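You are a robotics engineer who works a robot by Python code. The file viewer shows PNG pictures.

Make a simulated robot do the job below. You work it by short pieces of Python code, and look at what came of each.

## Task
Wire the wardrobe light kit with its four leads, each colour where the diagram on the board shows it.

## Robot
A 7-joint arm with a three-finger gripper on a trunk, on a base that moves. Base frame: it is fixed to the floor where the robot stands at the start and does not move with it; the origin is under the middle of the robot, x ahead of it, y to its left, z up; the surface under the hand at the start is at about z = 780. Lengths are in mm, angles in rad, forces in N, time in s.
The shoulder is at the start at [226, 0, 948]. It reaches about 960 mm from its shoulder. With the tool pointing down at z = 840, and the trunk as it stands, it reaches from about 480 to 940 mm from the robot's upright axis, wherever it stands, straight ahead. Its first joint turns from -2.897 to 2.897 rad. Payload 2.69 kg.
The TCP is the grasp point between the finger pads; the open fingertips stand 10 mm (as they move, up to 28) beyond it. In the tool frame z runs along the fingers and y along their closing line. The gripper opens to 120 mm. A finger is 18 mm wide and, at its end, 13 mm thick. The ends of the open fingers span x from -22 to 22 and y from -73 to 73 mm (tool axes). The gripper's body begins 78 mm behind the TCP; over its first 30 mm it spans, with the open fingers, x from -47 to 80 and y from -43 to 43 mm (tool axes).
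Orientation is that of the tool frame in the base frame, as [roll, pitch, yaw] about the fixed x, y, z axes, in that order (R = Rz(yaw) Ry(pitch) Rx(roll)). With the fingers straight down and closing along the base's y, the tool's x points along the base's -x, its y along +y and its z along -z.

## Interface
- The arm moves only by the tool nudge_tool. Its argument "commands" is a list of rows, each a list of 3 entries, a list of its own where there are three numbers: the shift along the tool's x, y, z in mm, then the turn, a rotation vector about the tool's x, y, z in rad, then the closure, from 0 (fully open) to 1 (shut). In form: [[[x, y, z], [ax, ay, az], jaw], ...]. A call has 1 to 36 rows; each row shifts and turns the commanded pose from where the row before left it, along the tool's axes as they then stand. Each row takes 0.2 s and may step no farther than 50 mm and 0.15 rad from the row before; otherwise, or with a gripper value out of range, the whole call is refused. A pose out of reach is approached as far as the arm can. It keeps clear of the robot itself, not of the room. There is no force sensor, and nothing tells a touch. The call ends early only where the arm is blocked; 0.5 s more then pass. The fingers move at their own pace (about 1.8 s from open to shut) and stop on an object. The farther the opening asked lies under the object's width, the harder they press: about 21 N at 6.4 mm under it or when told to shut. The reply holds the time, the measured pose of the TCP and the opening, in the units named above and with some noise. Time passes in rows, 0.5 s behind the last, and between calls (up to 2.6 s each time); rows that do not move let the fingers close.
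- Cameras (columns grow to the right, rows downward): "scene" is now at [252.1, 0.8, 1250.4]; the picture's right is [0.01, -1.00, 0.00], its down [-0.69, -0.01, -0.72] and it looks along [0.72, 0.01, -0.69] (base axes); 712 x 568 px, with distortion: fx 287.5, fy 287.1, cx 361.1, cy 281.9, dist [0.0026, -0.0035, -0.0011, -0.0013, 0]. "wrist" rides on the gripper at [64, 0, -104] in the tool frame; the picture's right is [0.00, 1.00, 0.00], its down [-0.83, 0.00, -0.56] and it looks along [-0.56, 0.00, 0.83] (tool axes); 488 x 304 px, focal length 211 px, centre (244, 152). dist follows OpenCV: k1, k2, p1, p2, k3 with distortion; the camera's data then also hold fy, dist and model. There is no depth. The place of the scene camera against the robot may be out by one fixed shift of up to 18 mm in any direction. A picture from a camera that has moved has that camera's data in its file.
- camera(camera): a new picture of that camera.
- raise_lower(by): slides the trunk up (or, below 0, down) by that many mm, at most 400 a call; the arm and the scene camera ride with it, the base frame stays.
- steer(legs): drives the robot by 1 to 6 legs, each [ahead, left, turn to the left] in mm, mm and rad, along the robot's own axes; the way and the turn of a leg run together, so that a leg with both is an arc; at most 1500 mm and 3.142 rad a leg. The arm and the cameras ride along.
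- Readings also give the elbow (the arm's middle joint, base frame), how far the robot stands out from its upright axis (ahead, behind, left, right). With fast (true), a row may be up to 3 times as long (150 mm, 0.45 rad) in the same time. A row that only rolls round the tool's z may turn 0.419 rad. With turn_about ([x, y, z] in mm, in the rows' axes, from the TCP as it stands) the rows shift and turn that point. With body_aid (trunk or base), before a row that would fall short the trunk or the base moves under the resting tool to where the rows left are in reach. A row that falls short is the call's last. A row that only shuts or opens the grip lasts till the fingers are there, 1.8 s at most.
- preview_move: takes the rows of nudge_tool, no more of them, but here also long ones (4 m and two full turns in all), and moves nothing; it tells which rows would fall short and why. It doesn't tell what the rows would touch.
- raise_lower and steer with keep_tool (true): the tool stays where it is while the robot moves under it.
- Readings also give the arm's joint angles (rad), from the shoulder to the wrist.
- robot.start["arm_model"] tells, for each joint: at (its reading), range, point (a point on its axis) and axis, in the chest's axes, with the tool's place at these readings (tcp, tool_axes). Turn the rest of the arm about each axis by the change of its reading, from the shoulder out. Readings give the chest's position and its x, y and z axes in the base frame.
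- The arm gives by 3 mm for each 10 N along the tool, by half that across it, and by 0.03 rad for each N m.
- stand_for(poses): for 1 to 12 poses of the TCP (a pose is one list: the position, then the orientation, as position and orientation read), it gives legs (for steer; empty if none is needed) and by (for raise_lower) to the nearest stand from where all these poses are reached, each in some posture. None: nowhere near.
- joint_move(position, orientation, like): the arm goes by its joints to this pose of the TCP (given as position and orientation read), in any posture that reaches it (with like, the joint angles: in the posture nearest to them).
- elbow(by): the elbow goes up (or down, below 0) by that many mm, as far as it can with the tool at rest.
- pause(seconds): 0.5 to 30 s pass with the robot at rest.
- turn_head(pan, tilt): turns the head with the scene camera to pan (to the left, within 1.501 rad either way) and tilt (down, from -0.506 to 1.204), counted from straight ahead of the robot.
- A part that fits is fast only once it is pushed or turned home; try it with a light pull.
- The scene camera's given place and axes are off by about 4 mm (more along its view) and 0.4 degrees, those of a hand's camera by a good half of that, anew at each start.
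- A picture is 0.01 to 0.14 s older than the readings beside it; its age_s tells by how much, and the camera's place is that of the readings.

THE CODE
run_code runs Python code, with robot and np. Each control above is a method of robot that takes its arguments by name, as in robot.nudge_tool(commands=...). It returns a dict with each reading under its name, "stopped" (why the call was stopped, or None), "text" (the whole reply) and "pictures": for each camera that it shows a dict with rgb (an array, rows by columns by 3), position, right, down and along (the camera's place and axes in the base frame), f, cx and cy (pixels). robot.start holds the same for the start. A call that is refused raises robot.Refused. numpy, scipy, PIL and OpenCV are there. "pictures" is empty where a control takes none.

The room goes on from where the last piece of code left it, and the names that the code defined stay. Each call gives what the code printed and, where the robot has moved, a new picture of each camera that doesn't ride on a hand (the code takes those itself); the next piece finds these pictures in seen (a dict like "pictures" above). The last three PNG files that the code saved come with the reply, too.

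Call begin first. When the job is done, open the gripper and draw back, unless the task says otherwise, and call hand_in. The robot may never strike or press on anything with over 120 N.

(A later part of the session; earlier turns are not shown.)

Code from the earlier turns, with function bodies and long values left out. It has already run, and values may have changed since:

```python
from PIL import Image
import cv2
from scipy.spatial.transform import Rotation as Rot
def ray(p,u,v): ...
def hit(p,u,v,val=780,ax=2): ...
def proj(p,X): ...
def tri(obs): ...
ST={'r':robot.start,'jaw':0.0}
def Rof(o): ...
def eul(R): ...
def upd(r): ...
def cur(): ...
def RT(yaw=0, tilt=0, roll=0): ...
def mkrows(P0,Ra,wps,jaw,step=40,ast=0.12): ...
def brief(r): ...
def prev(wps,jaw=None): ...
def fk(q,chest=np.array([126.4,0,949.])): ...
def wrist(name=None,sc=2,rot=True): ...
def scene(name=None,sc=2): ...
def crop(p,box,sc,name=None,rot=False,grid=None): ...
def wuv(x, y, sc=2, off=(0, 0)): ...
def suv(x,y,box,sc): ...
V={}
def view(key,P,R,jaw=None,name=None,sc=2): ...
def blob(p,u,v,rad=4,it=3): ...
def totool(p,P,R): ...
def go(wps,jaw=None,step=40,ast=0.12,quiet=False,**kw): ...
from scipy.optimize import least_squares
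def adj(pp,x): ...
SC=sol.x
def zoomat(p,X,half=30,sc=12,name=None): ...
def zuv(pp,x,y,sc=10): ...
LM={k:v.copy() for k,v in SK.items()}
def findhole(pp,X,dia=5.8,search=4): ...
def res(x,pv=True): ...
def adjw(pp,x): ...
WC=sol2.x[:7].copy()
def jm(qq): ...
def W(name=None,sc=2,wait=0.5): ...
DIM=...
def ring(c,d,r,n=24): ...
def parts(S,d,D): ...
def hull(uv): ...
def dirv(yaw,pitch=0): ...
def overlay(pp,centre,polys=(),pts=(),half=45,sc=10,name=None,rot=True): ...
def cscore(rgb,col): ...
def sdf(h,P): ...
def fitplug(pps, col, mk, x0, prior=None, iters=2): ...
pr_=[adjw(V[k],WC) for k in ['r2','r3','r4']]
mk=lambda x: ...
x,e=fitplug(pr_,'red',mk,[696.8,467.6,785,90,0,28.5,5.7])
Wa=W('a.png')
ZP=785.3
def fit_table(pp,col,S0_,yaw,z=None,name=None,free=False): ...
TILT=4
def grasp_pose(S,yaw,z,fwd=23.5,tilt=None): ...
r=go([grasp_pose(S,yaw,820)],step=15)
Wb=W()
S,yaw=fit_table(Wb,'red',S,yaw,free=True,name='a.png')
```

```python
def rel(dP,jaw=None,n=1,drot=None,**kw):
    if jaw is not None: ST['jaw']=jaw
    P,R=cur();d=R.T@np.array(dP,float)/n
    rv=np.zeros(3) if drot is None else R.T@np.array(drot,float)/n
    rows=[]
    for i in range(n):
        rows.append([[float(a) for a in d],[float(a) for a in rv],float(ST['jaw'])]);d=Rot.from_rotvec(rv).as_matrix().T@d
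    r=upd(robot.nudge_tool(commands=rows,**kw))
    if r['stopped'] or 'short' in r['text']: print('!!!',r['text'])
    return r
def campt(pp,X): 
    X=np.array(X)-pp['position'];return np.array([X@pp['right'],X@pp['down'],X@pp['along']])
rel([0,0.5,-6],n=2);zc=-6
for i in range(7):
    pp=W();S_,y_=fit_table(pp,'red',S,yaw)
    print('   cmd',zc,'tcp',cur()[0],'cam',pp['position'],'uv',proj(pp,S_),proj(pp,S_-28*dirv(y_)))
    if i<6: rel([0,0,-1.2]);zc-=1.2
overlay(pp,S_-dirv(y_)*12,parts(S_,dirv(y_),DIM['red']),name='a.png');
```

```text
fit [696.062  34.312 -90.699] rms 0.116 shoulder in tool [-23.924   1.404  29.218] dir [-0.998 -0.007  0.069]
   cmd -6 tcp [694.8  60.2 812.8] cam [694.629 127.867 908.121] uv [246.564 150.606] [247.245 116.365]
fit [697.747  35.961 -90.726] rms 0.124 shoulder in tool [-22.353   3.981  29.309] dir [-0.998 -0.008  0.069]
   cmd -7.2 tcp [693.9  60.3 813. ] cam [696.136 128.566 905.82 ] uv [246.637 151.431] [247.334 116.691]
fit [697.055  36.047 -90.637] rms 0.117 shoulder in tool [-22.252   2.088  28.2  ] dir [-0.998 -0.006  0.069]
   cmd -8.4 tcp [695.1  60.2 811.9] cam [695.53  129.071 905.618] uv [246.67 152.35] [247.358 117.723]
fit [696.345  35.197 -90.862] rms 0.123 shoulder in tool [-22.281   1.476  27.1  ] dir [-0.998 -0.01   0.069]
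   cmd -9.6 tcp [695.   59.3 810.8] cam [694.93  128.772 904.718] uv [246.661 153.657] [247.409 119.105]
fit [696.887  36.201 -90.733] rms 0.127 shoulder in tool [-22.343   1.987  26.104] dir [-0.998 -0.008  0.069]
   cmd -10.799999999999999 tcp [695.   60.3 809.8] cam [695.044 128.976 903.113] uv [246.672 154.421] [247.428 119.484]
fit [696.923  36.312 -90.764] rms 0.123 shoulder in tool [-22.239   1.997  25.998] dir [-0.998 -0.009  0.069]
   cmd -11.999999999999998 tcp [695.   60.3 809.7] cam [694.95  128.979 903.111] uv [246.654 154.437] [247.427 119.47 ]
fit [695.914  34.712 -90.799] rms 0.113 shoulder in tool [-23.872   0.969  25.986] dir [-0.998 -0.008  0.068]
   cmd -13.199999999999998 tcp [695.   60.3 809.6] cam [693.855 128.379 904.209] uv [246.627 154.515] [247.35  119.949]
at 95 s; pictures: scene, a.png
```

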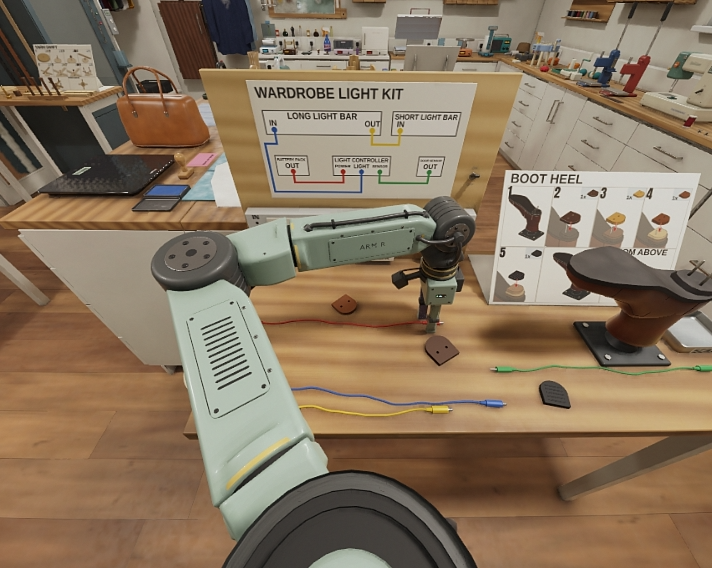

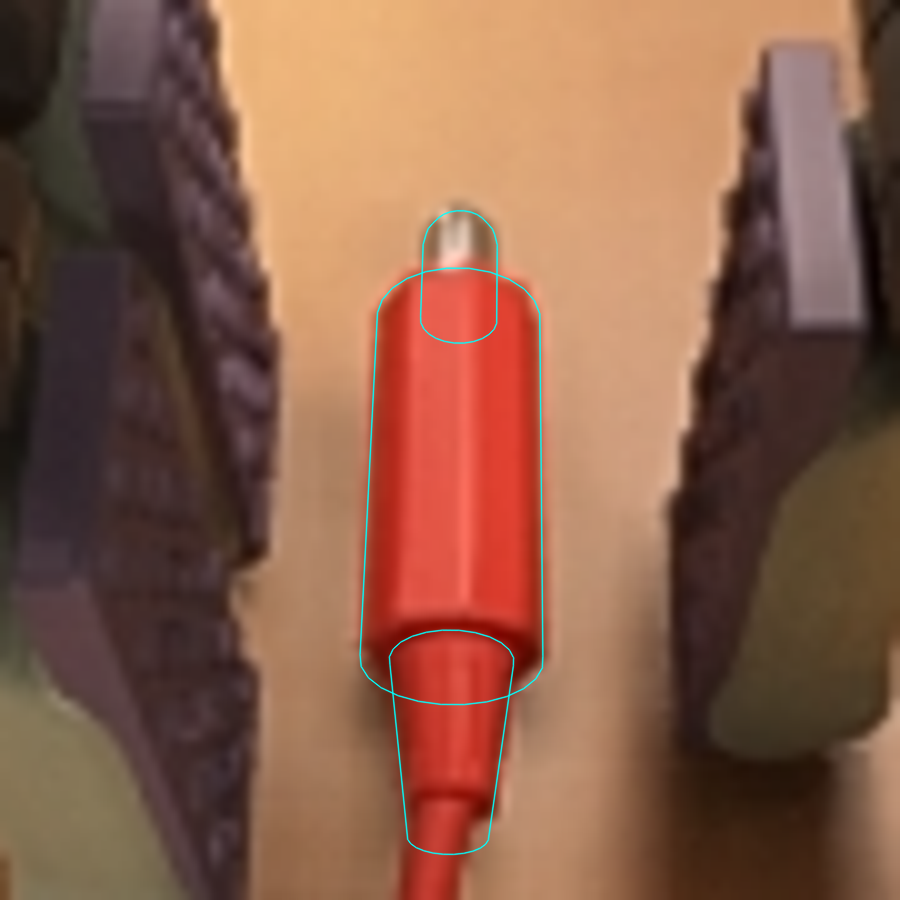

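```python
DIM['red']=dict(L=27.7,r=5.8,pin=9.8,pr=2.75)
Ts=[];
for k,pp in V.items():
    if 'tcp' in pp:
        q_=totool(adjw(pp,WC),*pp['tcp']);Ts.append(np.r_[q_['position'],q_['right'],q_['down'],q_['along']])
Ts=np.array(Ts);print(Ts.mean(0),Ts.std(0))
m=Ts.mean(0);U,_,Vt=np.linalg.svd(m[3:].reshape(3,3).T);RCT=U@Vt;PCT=m[:3]
def TC(pp):
    return dict(rgb=pp['rgb'],position=PCT,right=RCT[:,0],down=RCT[:,1],along=RCT[:,2],f=211.4*(1+WC[6]),cx=244.,cy=152.)
rel([0,0,2.0])
Wc=W()
r=upd(robot.nudge_tool(commands=[[[0,0,0],[0,0,0],0.87],[[0,0,0],[0,0,0],1.0],[[0,0,0],[0,0,0],1.0]]));ST['jaw']=1.0;brief(r)
Wd=W()
h=13.3
a=overlay(TC(Wc),[-8,0,24],pts=[[-22,h,28],[-4,h,28],[4,h,28],[22,h,28],[9,-h,28],[-9,-h,28]],half=55,sc=8)
b=overlay(TC(Wd),[-8,0,24],half=55,sc=8)
def side(ims,name):
    M=Image.new('RGB',(sum(i.width for i in ims),max(i.height for i in ims)));x=0
    for i in ims: M.paste(i,(x,0));x+=i.width
    M.save(name)
side([a,b],'a.png')
```

```text
[ 61.75   -1.297 -97.885   0.001   1.     -0.001  -0.832   0.     -0.554  -0.554   0.002   0.832] [0.96  1.2   0.593 0.001 0.    0.001 0.001 0.001 0.001 0.001 0.001 0.001]
t 97.5 pos [695.   60.3 809.8] ori [-3.141, 0.068, 1.567] open 11.7 q [-0.677, 1.663, 1.51, 2.009, -1.696, -1.52, 0.241] elbow [577.0, 418.6, 1034.9] stopped None
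at 98 s; pictures: scene, a.png
```

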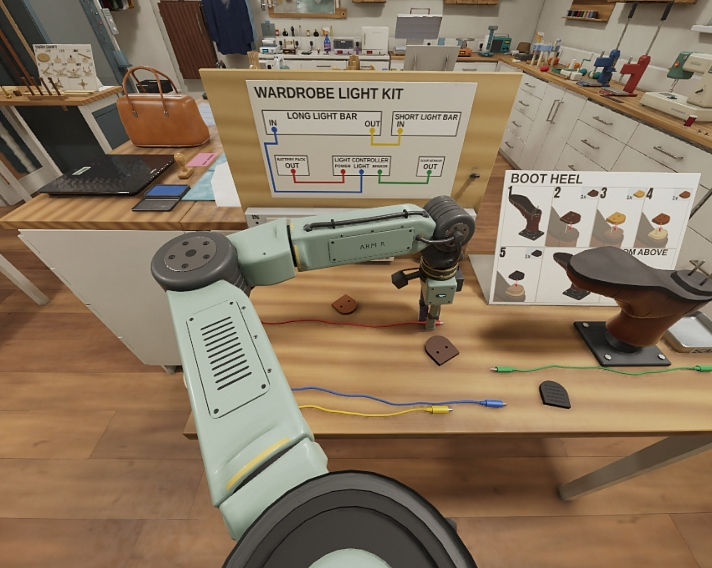

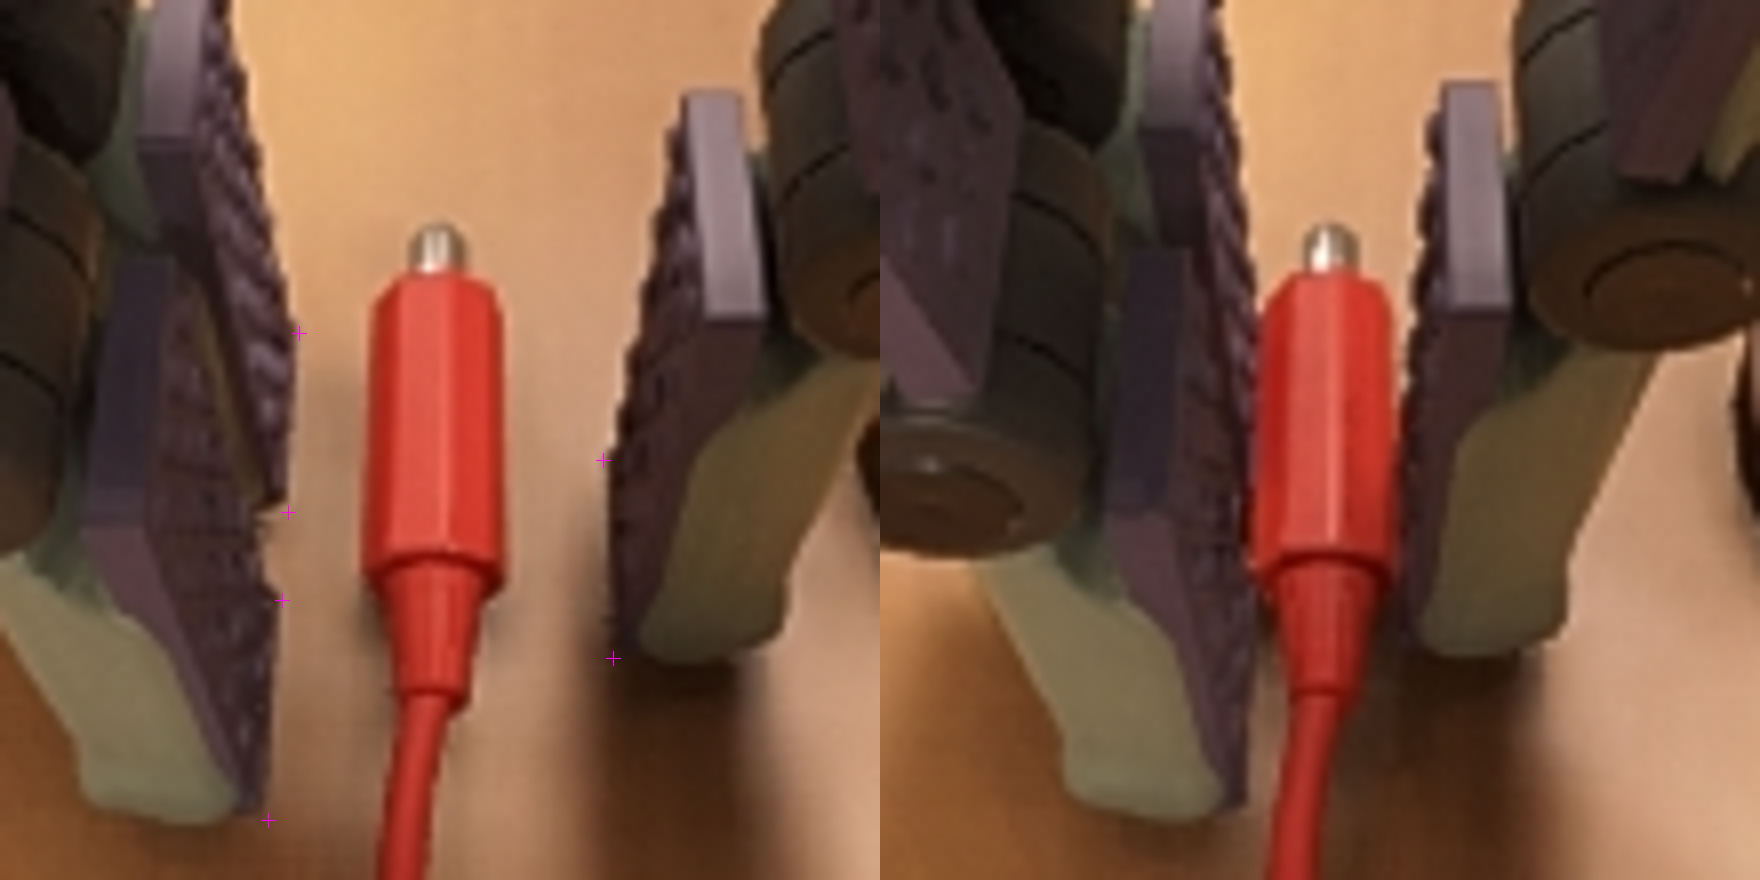

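```python
def fit_hand(pp,col,z0,x0=(-22.5,1,0),tilt=None,name=None,free=False):
    # plug axis passes tool (0,*,z0) with pitch tilt
    t=np.radians(TILT if tilt is None else tilt);D=DIM[col];c=TC(pp)
    def mk(y):
        a=np.radians(y[2]);d=np.array([-np.cos(t)*np.cos(a),np.sin(a),np.sin(t)*np.cos(a)])
        return np.array([y[0],y[1],z0-y[0]*np.tan(t)]),d,(dict(D,L=y[3],r=y[4]) if free else D)
    x,e=fitplug([c],col,mk,list(x0)+([D['L'],D['r']] if free else []));S,d,D=mk(x)
    print('hand fit',x,'rms %.3f'%e,'S',S,'uv',proj(c,S),proj(c,S-d*D['L']))
    im=overlay(c,S-d*12,parts(S,d,D),name=name,half=40,sc=10)
    return S,d,im
_,_,i0=fit_hand(Wc,'red',24.1,free=True)
We=W();print(ST['r']['opening'])
_,_,i1=fit_hand(We,'red',24.1,free=True)
rel([0,0,40],n=4)
Wf=W();print(ST['r']['opening'])
Sh,dh,i2=fit_hand(Wf,'red',24.1,free=True)
side([i1,i2],'a.png')
```

```text
hand fit [-22.352   0.873  -0.444  26.684   5.729] rms 0.108 S [-22.352   0.873  25.663] uv [246.729 154.098] [247.433 120.882]
11.7
hand fit [-21.835   0.389   0.598  25.377   6.264] rms 0.165 S [-21.835   0.389  25.627] uv [246.051 153.522] [245.91  121.981]
11.7
hand fit [-22.179   0.229   0.549  25.39    5.898] rms 0.148 S [-22.179   0.229  25.651] uv [245.821 153.905] [245.688 122.44 ]
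at 100 s; pictures: scene, a.png
```

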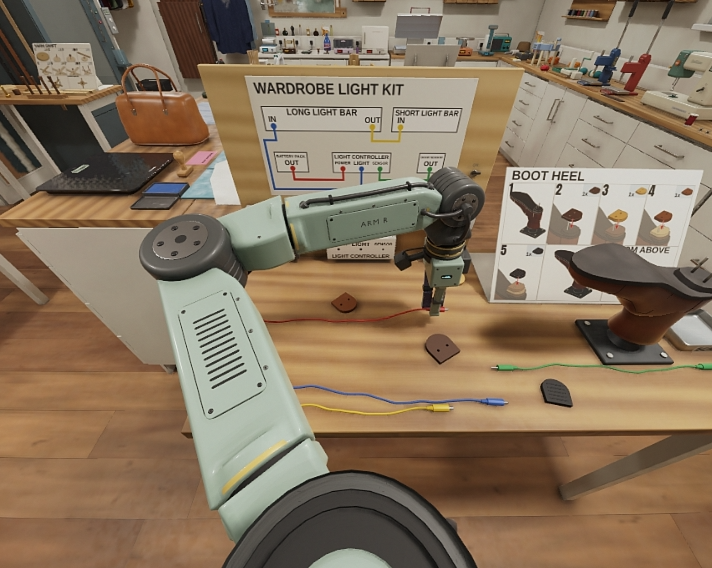

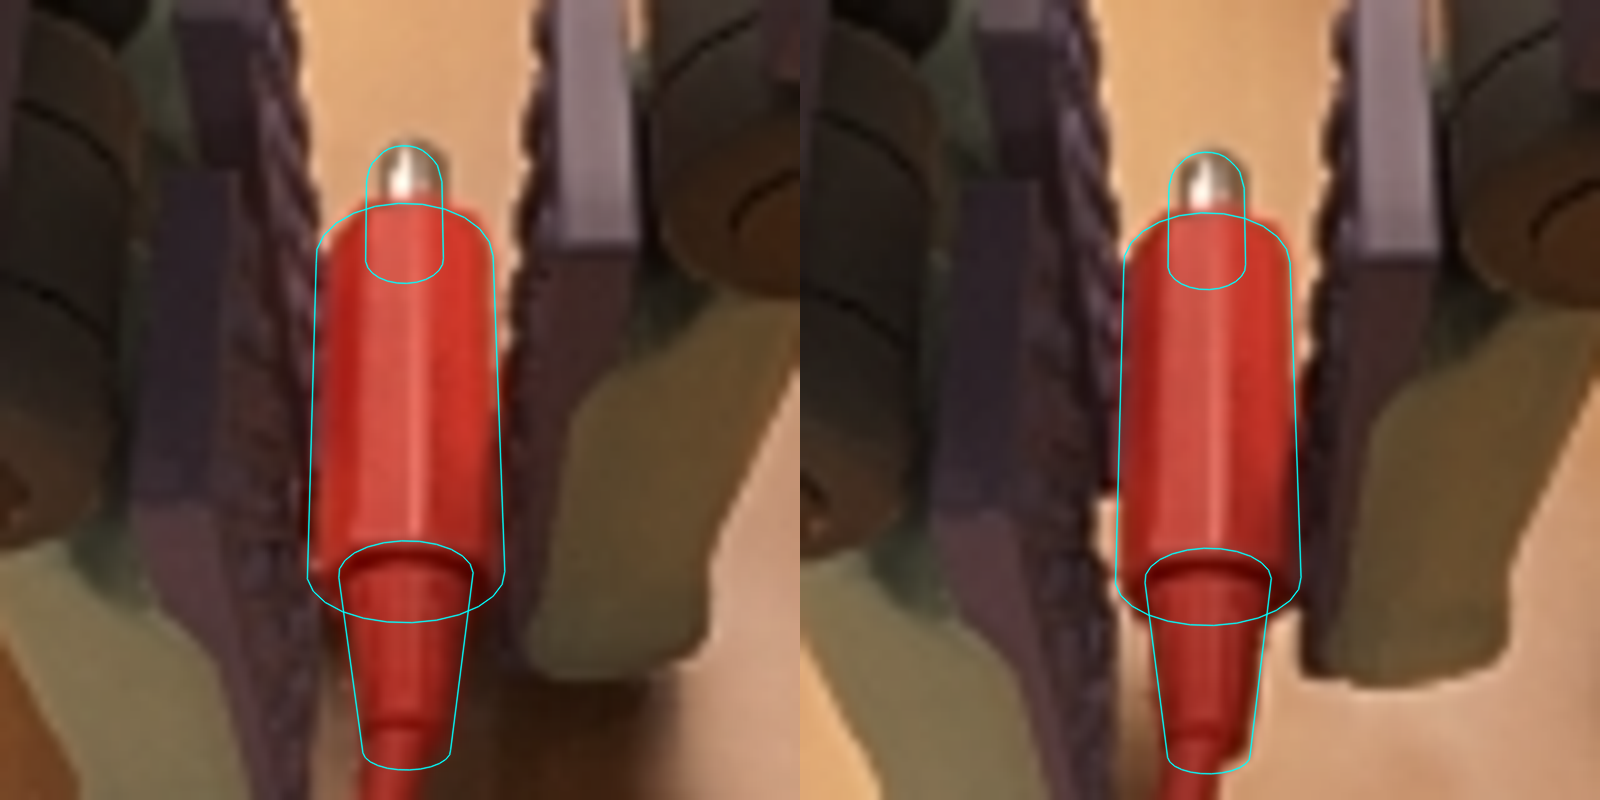

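```python
DIM['red']['pin']=10.0
def nose_from(pp,x,y,z0,sc=10,tilt=None):
    c=TC(pp);o,d=ray(c,*wuv(x,y,sc,pp['boxT'][:2]));t=np.tan(np.radians(TILT if tilt is None else tilt))
    s=(z0-o[0]*t-o[2])/(d[2]+d[0]*t);return o+s*d
def tcp_for(sock,N,R,gap,pr=2.75):
    # pin tip 'gap' mm before the face
    return np.array(sock)-[gap+pr,0,0]-R@N
N=Sh+dh*(10-2.75);print(N)
Rin=RT(-0.5,4)
Pt=tcp_for(LM['pow'],N,Rin,40);print(Pt)
r=go([([700,90,920],RT(-90,4)),([760,190,930],RT(-45,4)),([Pt[0],Pt[1],920],Rin),(Pt,Rin)],step=20,ast=0.08)
Wg=W('a.png');print(ST['r']['opening'])
Sh,dh,i2=fit_hand(Wg,'red',24.1,free=True,name='b.png')
```

```text
[-29.411   0.299  26.157]
[823.504 267.956 853.285]
t 106.2 pos [824.4 266.2 851.8] ori [-3.137, 0.076, 3.125] open 11.7 q [-0.93, 1.812, 1.553, 1.648, -1.766, -1.511, -0.703] elbow [516.0, 480.6, 1078.4] stopped None
11.7
hand fit [-24.63   -0.649  -1.778  35.639   3.683] rms 0.464 S [-24.63   -0.649  25.822] uv [244.572 156.606] [246.534 111.289]
at 107 s; pictures: scene, a.png, b.png
```

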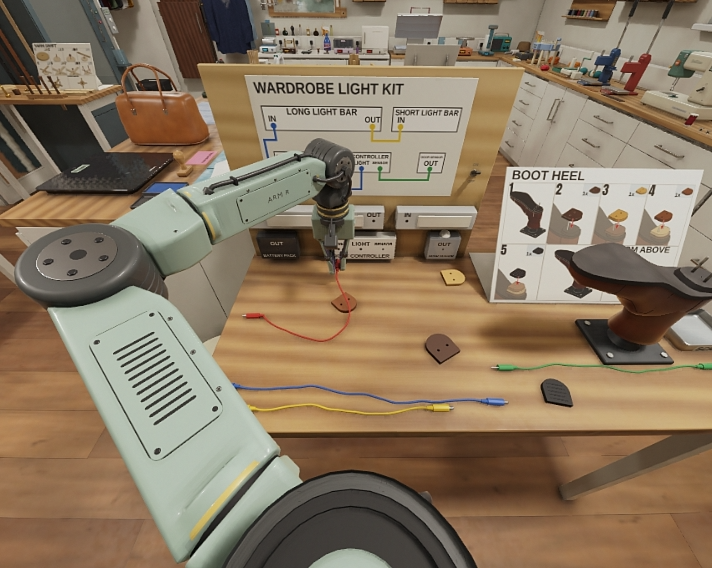

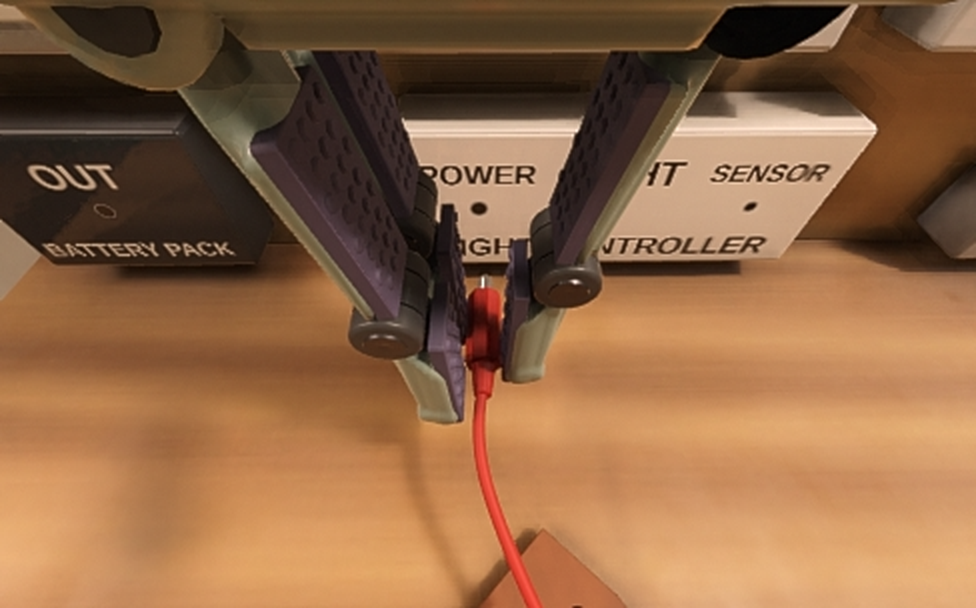

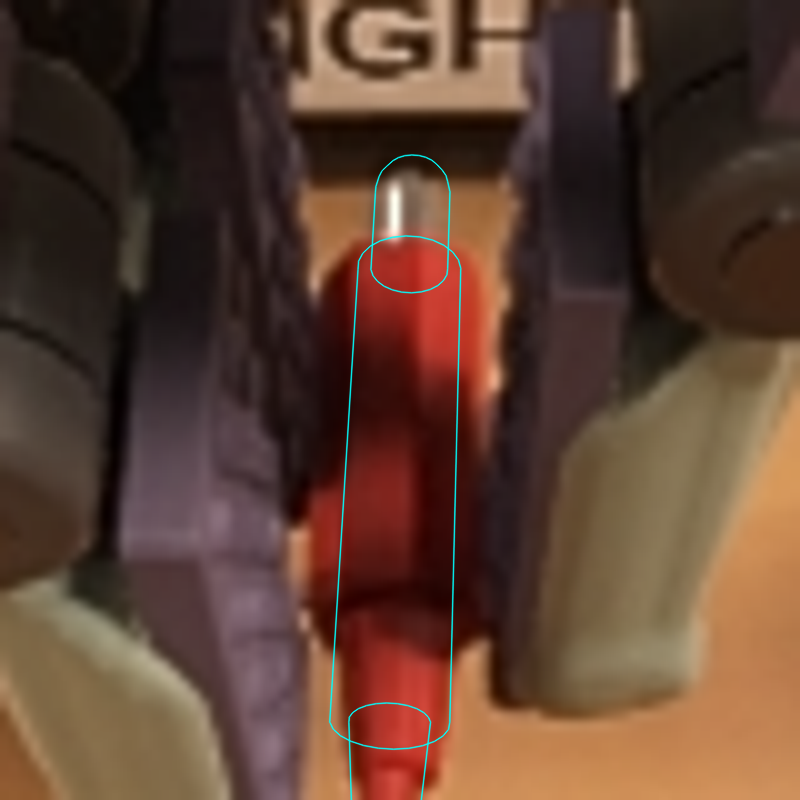

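```python
Sh,dh,_=fit_hand(Wf,'red',24.1,free=True)
class Ins:
    def __init__(s,sock,col,Sh,dh):
        s.sock=sock;s.col=col;s.D=DIM[col];s.Sh=Sh;s.dh=dh;s.N=Sh+dh*(s.D['pin']-s.D['pr']);s.c=np.zeros(3);s.log=[]
    def cam(s,pp,R,P):
        c=TC(pp);q=dict(c);q['position']=P+R@PCT
        for k in('right','down','along'): q[k]=R@c[k]
        return q
    def move(s,d,n=1):
        rel(d,n=n);s.c=s.c+d
    def look(s,find=True):
        pp=W();e=dict(pp=pp,c=s.c.copy(),uv=None)
        if find: e['uv']=findhole(pp,LM[s.sock],dia=2*s.D['pr'],search=4)
        s.log.append(e);return pp
    def est(s,last=None):
        L=s.log if last is None else s.log[-last:]
        Rs=[np.stack([e['pp']['right'],e['pp']['down'],e['pp']['along']],1)@RCT.T for e in L]+[e['pp']['tcp'][1] for e in L]
        R=Rot.from_matrix(np.array(Rs)).mean().as_matrix()
        P0a=np.array([e['pp']['position']-R@PCT-e['c'] for e in L]);P0b=np.array([e['pp']['tcp'][0]-e['c'] for e in L])
        P0=np.r_[P0a,P0b].mean(0);s.R=R;s.P0=P0
        ob=[(s.cam(e['pp'],R,P0+e['c']),*e['uv']) for e in L if e['uv'] is not None]
        Nw=P0+s.c+R@s.N
        print('nose',Nw,'tipgap',LM[s.sock][0]-Nw[0]-s.D['pr'],'dir',R@s.dh,'P0 cam/tcp',P0a.mean(0),P0b.mean(0))
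        H=np.array([hit(c,u,v,LM[s.sock][0],0) for c,u,v in ob]);print('hole on plane\n',H)
        if len(ob)>1: X,e=tri(ob);print('tri',X,np.abs(e).max(),'hole-nose',X-Nw);s.Xt=X
        s.H=H[-1];s.Nw=Nw;print('hole-nose (plane)',H[-1]-Nw)
    def show(s,pp=None,name='a.png',half=40,sc=10,model=True):
        pp=pp or s.log[-1]['pp']
        return overlay(TC(pp),s.Sh+s.dh*2,parts(s.Sh,s.dh,s.D) if model else (),name=name,half=half,sc=sc)
I=Ins('pow','red',Sh,dh)
I.look()
for d in [[10,0,20],[10,0,-8],[0,0,-20],[8,0,8]]:
    I.move(np.array(d,float),n=2);I.look()
I.est();I.show();
```

```text
hand fit [-22.179   0.229   0.549  25.39    5.898] rms 0.148 S [-22.179   0.229  25.651] uv [245.821 153.905] [245.688 122.44 ]
nose [883.537 267.582 828.398] tipgap 11.133232535913294 dir [ 1.    -0.007  0.006] P0 cam/tcp [824.573 267.908 852.464] [823.9  267.92 852.06]
hole on plane
 [[897.42  268.899 828.351]
 [897.42  267.595 828.152]
 [897.42  268.459 829.777]
 [897.42  268.069 830.17 ]
 [897.42  268.244 829.539]]
tri [897.853 268.253 828.782] 1.0 hole-nose [14.317  0.672  0.384]
hole-nose (plane) [13.883  0.663  1.14 ]
at 112 s; pictures: scene, a.png
```

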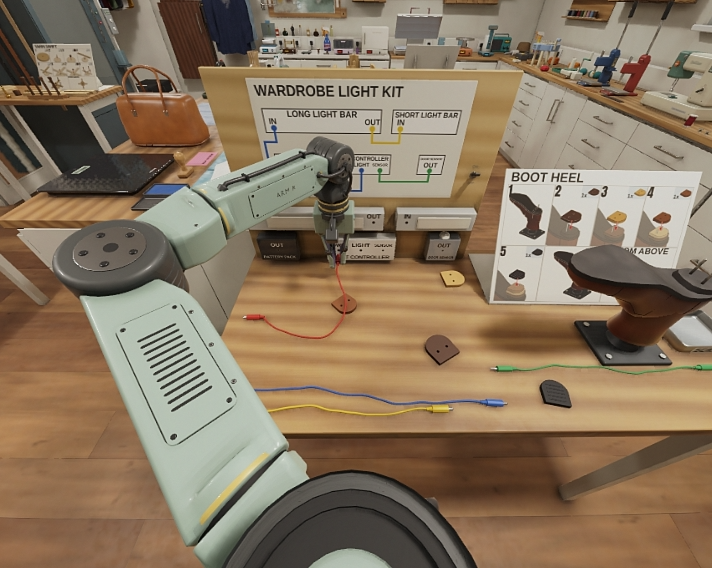

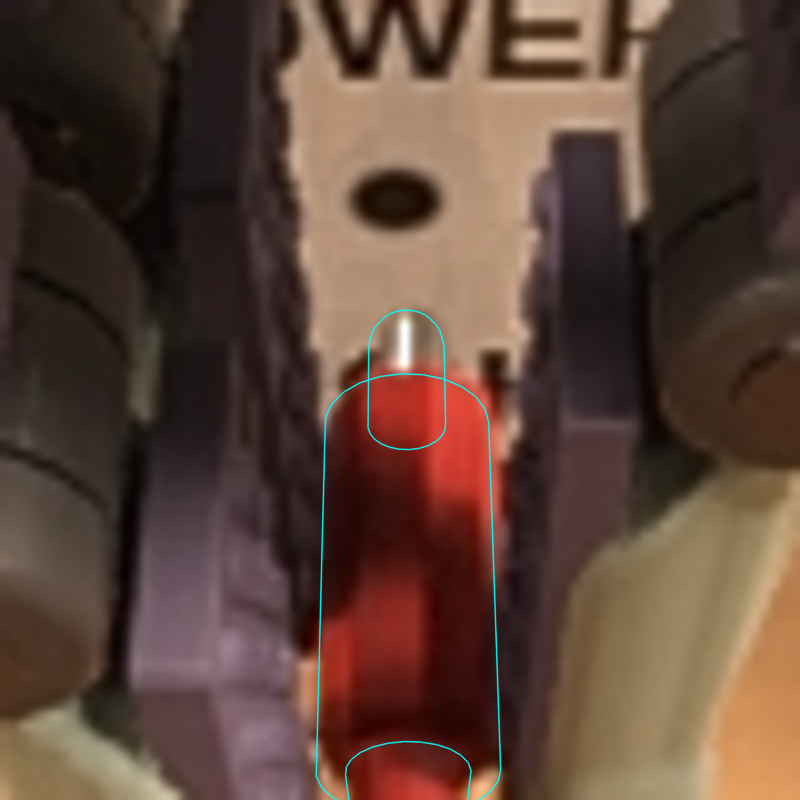

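```python
I.move(np.array([7,0.7,0.8]),n=3);pp=I.look();I.est(last=2)
def marks(I,pp,gap):
    # where the hole should appear if it is on the pin's axis, gap mm ahead of the tip
    return I.Sh+I.dh*(I.D['pin']+gap)
a=overlay(TC(pp),I.Sh+I.dh*6,parts(I.Sh,I.dh,I.D),pts=[marks(I,pp,4.1)],half=25,sc=16)
b=overlay(TC(pp),I.Sh+I.dh*6,half=25,sc=16)
side([a,b],'a.png')
```

```text
nose [890.852 268.091 828.623] tipgap 3.818239345723782 dir [ 1.    -0.007  0.006] P0 cam/tcp [825.306 268.004 851.527] [823.8  267.4  851.85]
hole on plane
 [[897.42  268.056 829.282]
 [897.42  268.314 828.985]]
tri [893.936 268.187 832.798] 0.2 hole-nose [3.084 0.096 4.175]
hole-nose (plane) [6.568 0.223 0.362]
at 114 s; pictures: scene, a.png
```

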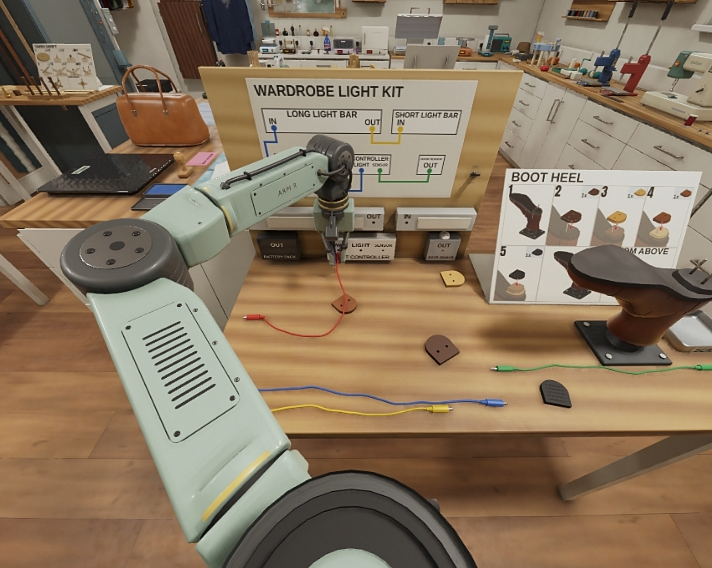

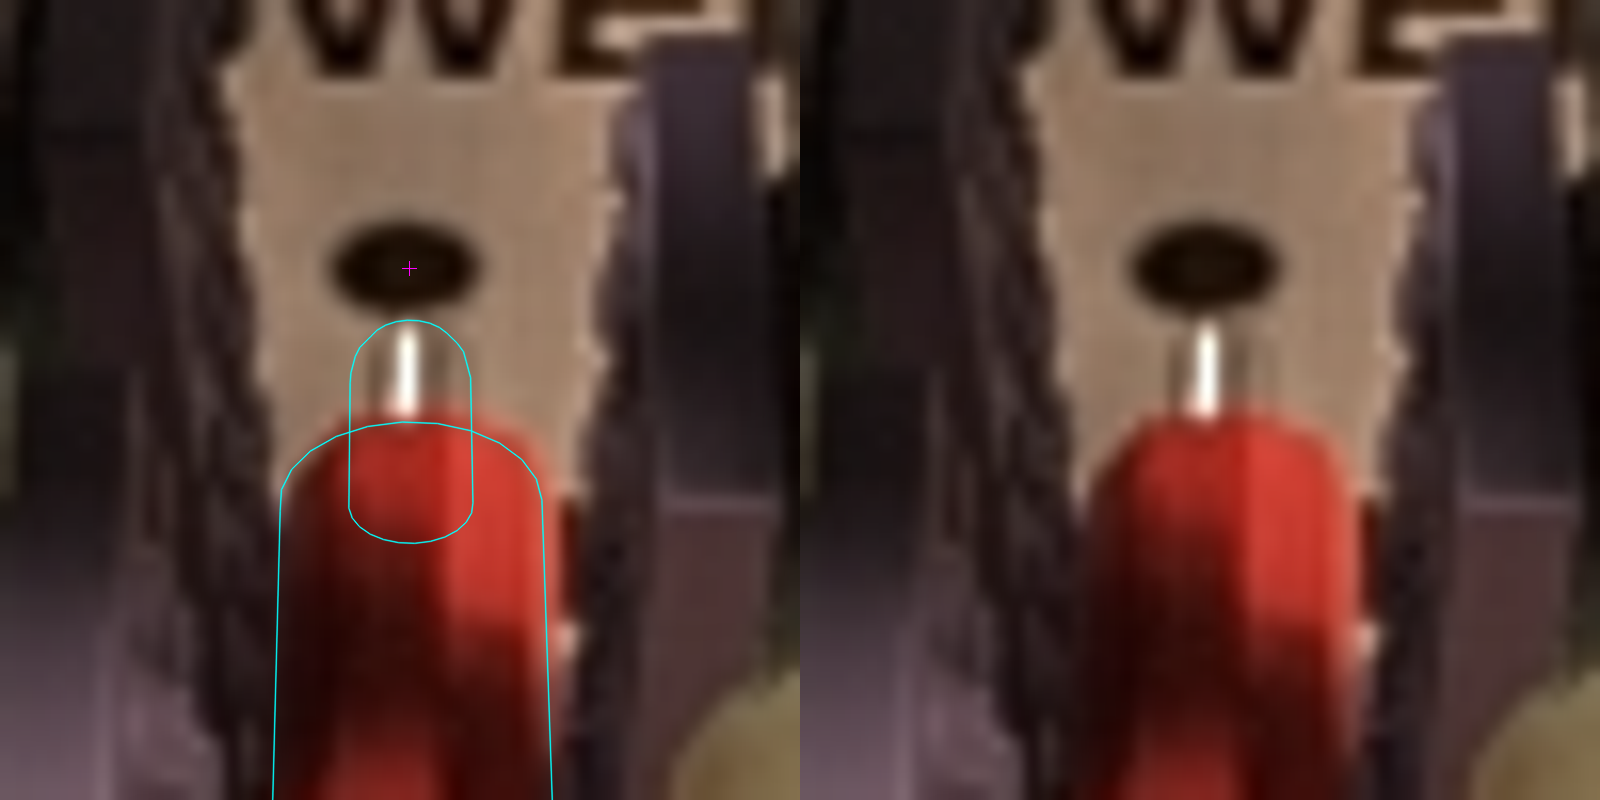

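```python
def push(I,steps,gauge=None,name='a.png',half=22,sc=9):
    ims=[]
    for d in steps:
        d=np.array([d,0,0],float) if np.isscalar(d) else np.array(d,float)
        I.move(d,n=2);pp=I.look(find=False)
        g=findhole(pp,LM[gauge],dia=4 if gauge in('sens','door') else 5.5) if gauge else None
        P,R=pp['tcp']
        print('cmd',I.c,'tcp',P,'cam-derived',pp['position']-I.R@PCT,'open',ST['r']['opening'],'gauge',g)
        ims.append(overlay(TC(pp),I.Sh+I.dh*2,pts=[I.Sh+I.dh*I.D['pin'],I.Sh],half=half,sc=sc))
    side(ims,name)
print(findhole(pp,LM['sens'],dia=4))
push(I,[0.01,2,2,2,2],'sens')
```

```text
[ 92.749 170.037]
cmd [35.01  0.7   0.8 ] tcp [858.4 268.3 853.2] cam-derived [860.409 268.307 853.178] open 11.7 gauge [ 92.731 170.062]
cmd [37.01  0.7   0.8 ] tcp [860.3 268.1 854.1] cam-derived [861.207 268.204 852.977] open 11.7 gauge [ 91.61  168.105]
cmd [39.01  0.7   0.8 ] tcp [861.8 268.6 853.2] cam-derived [863.713 268.813 853.979] open 11.7 gauge [ 89.221 165.636]
cmd [41.01  0.7   0.8 ] tcp [864.9 269.4 854.8] cam-derived [865.286 268.63  854.562] open 11.7 gauge [ 87.735 163.891]
cmd [43.01  0.7   0.8 ] tcp [866.1 267.9 854.2] cam-derived [867.781 269.609 855.364] open 11.7 gauge [ 86.949 162.432]
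at 119 s; pictures: scene, a.png
```

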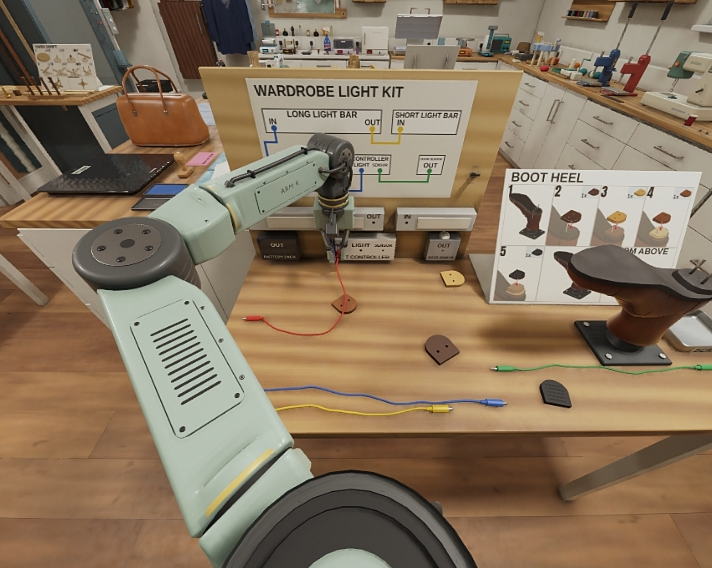

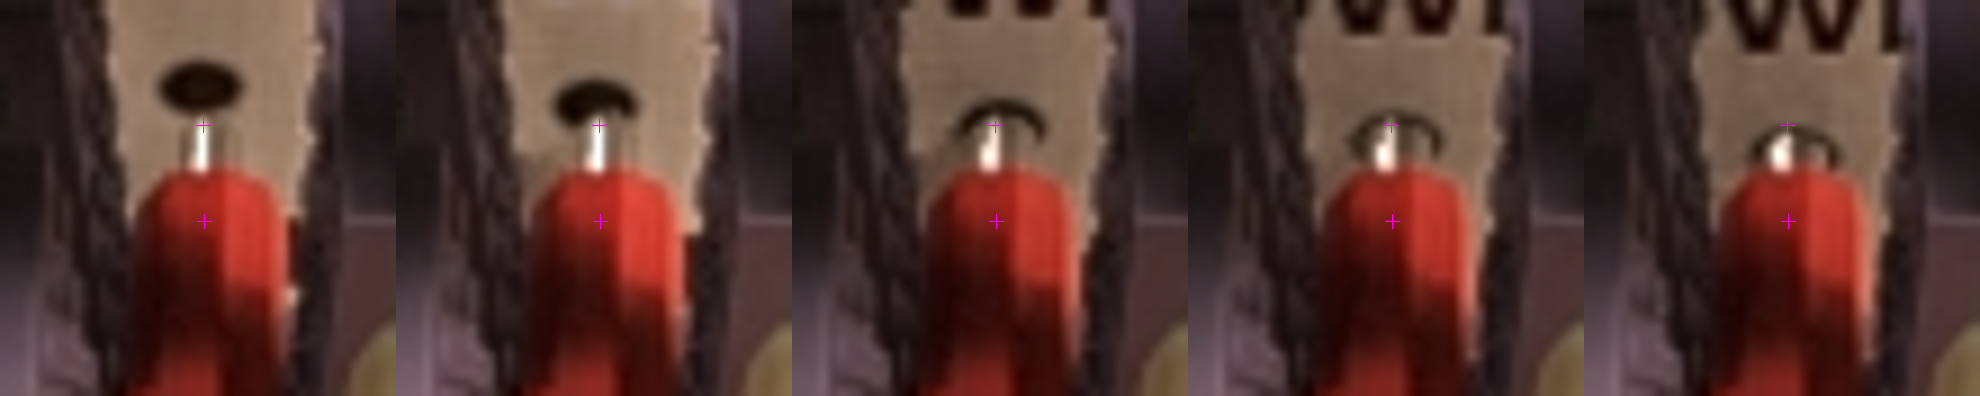

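```python
push(I,[[2,-0.3,-0.4],[2,0,-0.2],1.5,1.5,1.5],'sens')
```

```text
cmd [45.01  0.4   0.4 ] tcp [867.8 268.  854.4] cam-derived [868.279 268.531 853.658] open 11.7 gauge [ 86.39  161.642]
cmd [47.01  0.4   0.2 ] tcp [868.2 268.  854. ] cam-derived [870.269 269.138 854.453] open 11.7 gauge [ 85.457 160.489]
cmd [48.51  0.4   0.2 ] tcp [868.4 268.  854.1] cam-derived [870.05  268.536 854.144] open 11.7 gauge [ 85.356 160.354]
cmd [50.01  0.4   0.2 ] tcp [870.8 268.8 855.3] cam-derived [872.572 268.942 854.553] open 11.7 gauge [ 83.907 157.74 ]
cmd [51.51  0.4   0.2 ] tcp [870.6 268.4 854.2] cam-derived [873.472 268.022 854.657] open 11.7 gauge [ 83.113 156.077]
at 125 s; pictures: scene, a.png
```

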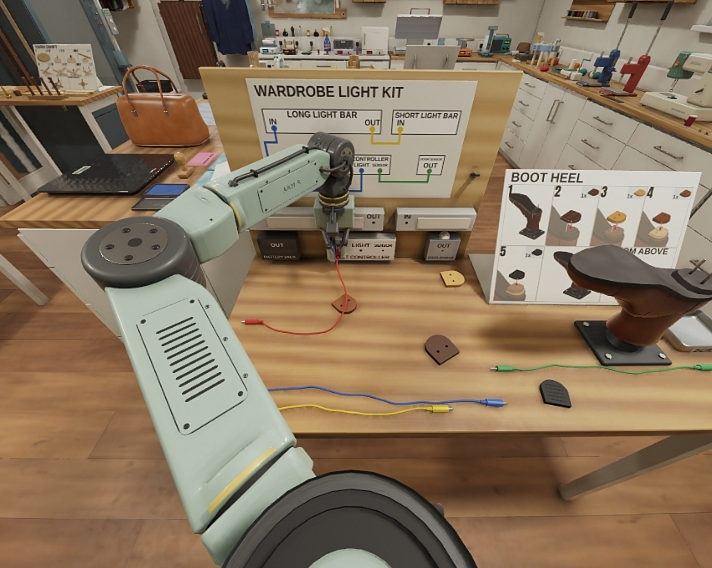

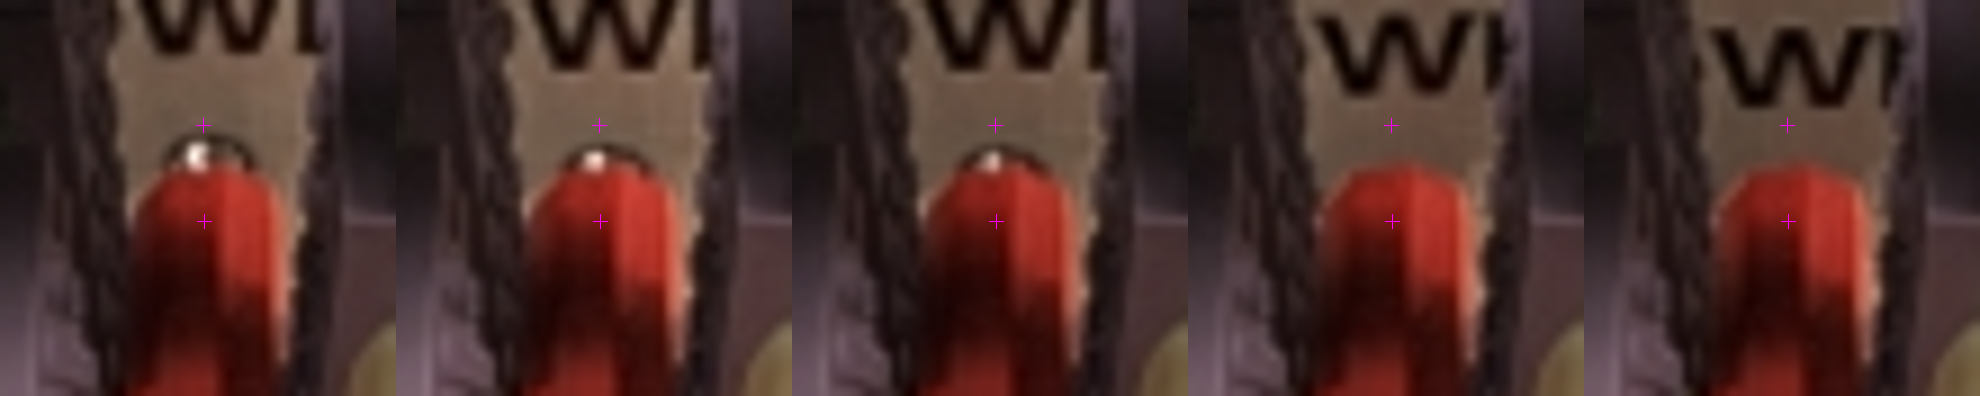

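```python
push(I,[1.5,1.5],'sens',half=30,sc=10)
print(ST['r']['orientation'])
```

```text
cmd [53.01  0.4   0.2 ] tcp [870.8 268.2 854.3] cam-derived [873.655 268.237 855.146] open 11.7 gauge [ 82.897 155.784]
cmd [54.51  0.4   0.2 ] tcp [870.9 268.2 854.4] cam-derived [874.743 268.039 855.84 ] open 11.7 gauge [ 82.817 155.728]
[3.14, 0.06, 3.131]
at 130 s; pictures: scene, a.png
```

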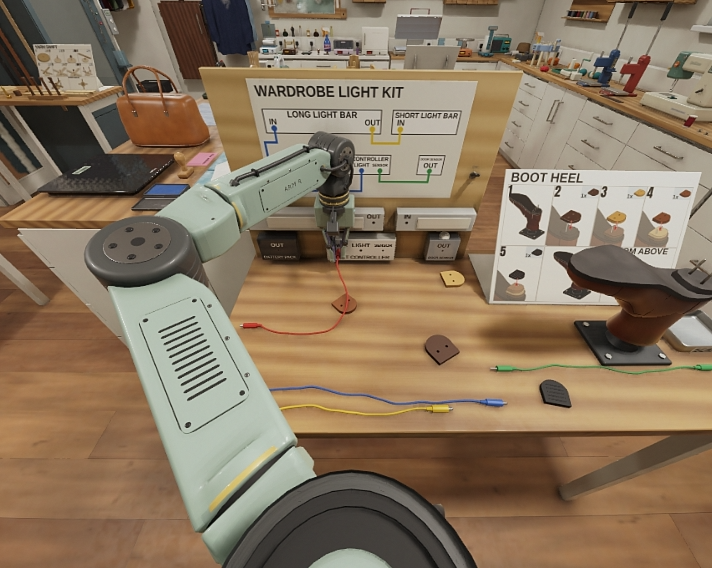

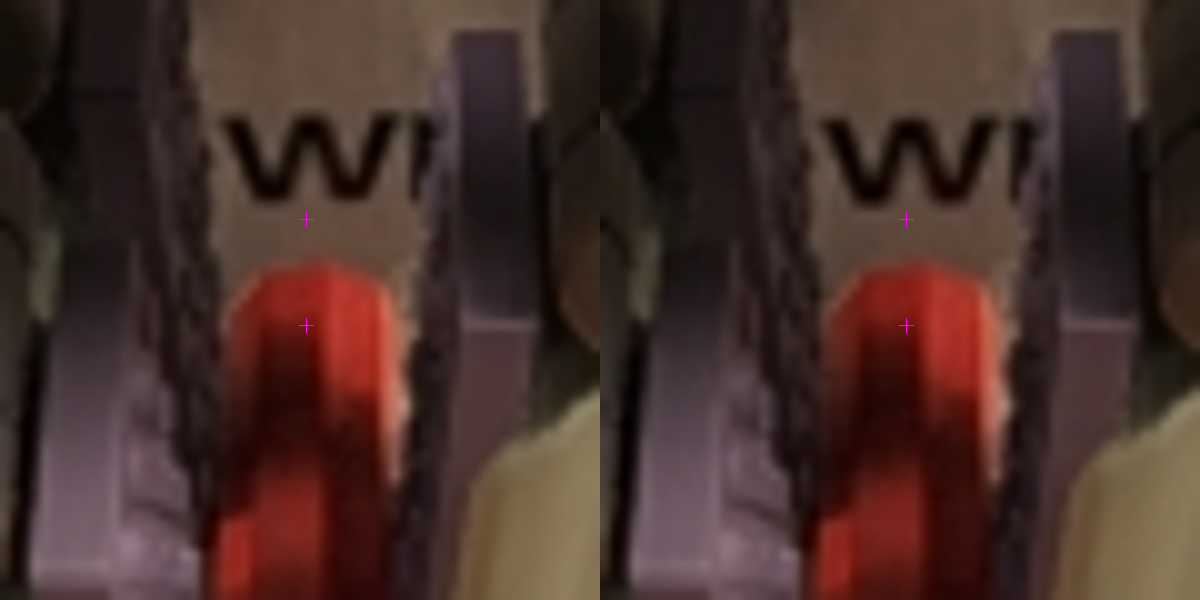

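```python
def jaw(j,n=2):
    ST['jaw']=j;r=upd(robot.nudge_tool(commands=[[[0,0,0],[0,0,0],j]]*n));return r
I.move(np.array([-4.5,0,0]),n=3)
jaw(0.82)
p0=W()
I.move(np.array([-5,0,0]),n=2)
p1=W()
jaw(1.0,3);print(ST['r']['opening'])
p2=W()
I.move(np.array([4.5,0,0]),n=3)
p3=W()
I.move(np.array([-4.5,0,0]),n=3)
p4=W()
for pp in (p0,p1,p2,p3,p4): print(pp['tcp'][0],findhole(pp,LM['sens'],dia=4))
side([overlay(TC(pp),I.Sh-I.dh*6,half=32,sc=6) for pp in (p0,p1,p2,p3,p4)],'a.png')
```

```text
12.1
[873.4 266.9 852. ] [ 84.483 155.483]
[868.6 267.1 852.9] [ 85.294 160.327]
[868.6 267.5 852.8] [ 84.452 160.251]
[868.9 267.6 853.2] [ 84.141 160.302]
[868.6 267.5 852.8] [ 83.867 160.161]
at 140 s; pictures: scene, a.png
```

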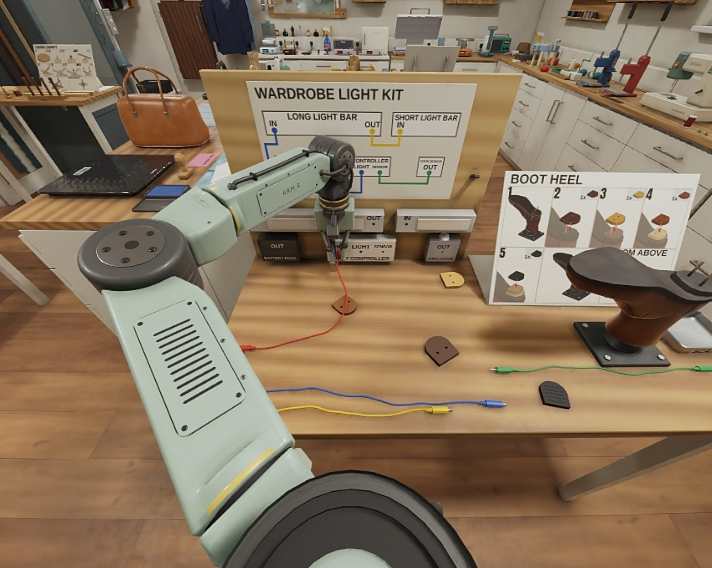

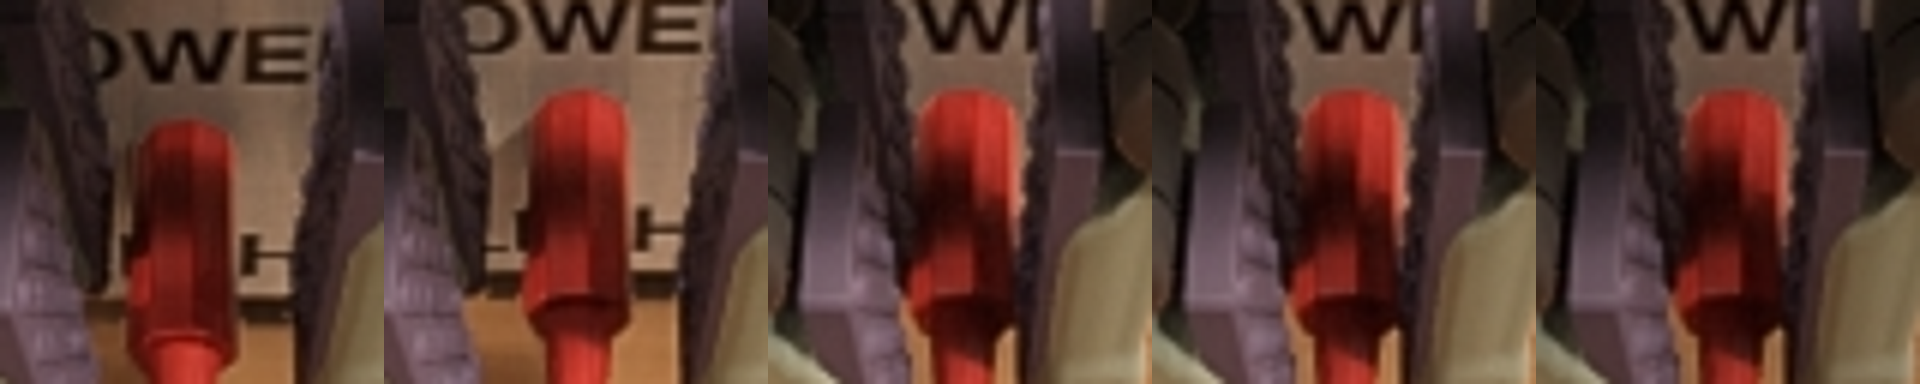

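```python
I.move(np.array([-1.0,0,0]),n=2);p5=W();print(findhole(p5,LM['sens'],dia=4))
I.move(np.array([2.5,0,0]),n=2);I.move(np.array([-1.5,0,0]),n=2)
jaw(0.75)
rel([-10,0,35],n=3)
r=go([([780,290,930],RT(0,10))],jaw=0.4)
Wh=W('a.png')
```

```text
[ 83.888 160.083]
t 147.8 pos [780.3 290.4 929.7] ori [3.135, 0.177, 3.132] open 71.3 q [-1.119, 1.904, 1.396, 1.827, -1.813, -1.522, -0.744] elbow [454.1, 511.6, 1123.0] stopped None
at 148 s; pictures: scene, a.png
```

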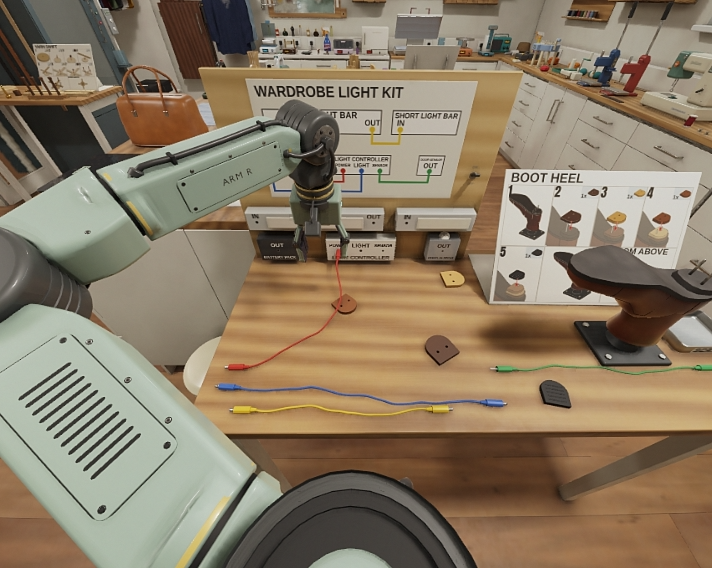

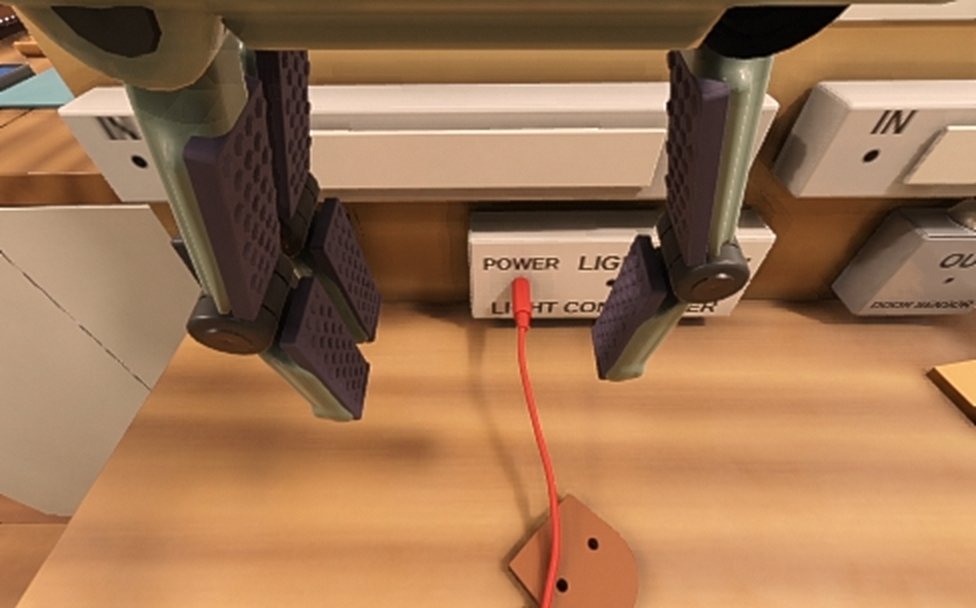

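```python
Sc=adj(seen['scene'],SC)
a=hit(Sc,226,368,785);b=hit(Sc,243,366,785);print(a,b)
r=go([([680,400,900],RT(50,3)),([a[0],a[1]-45,850],RT(95,3))],jaw=0.75)
Wa=W('a.png');Wb=W('b.png',wait=2.0)
```

```text
[582.305 472.699 785.   ] [586.629 441.073 785.   ]
t 154.3 pos [580.8 426.  849. ] ori [-3.133, 0.051, -1.476] open 30.2 q [-1.745, 1.897, 1.456, 2.26, -1.85, -1.471, -2.183] elbow [250.1, 562.0, 1116.0] stopped None
at 157 s; pictures: scene, a.png, b.png
```

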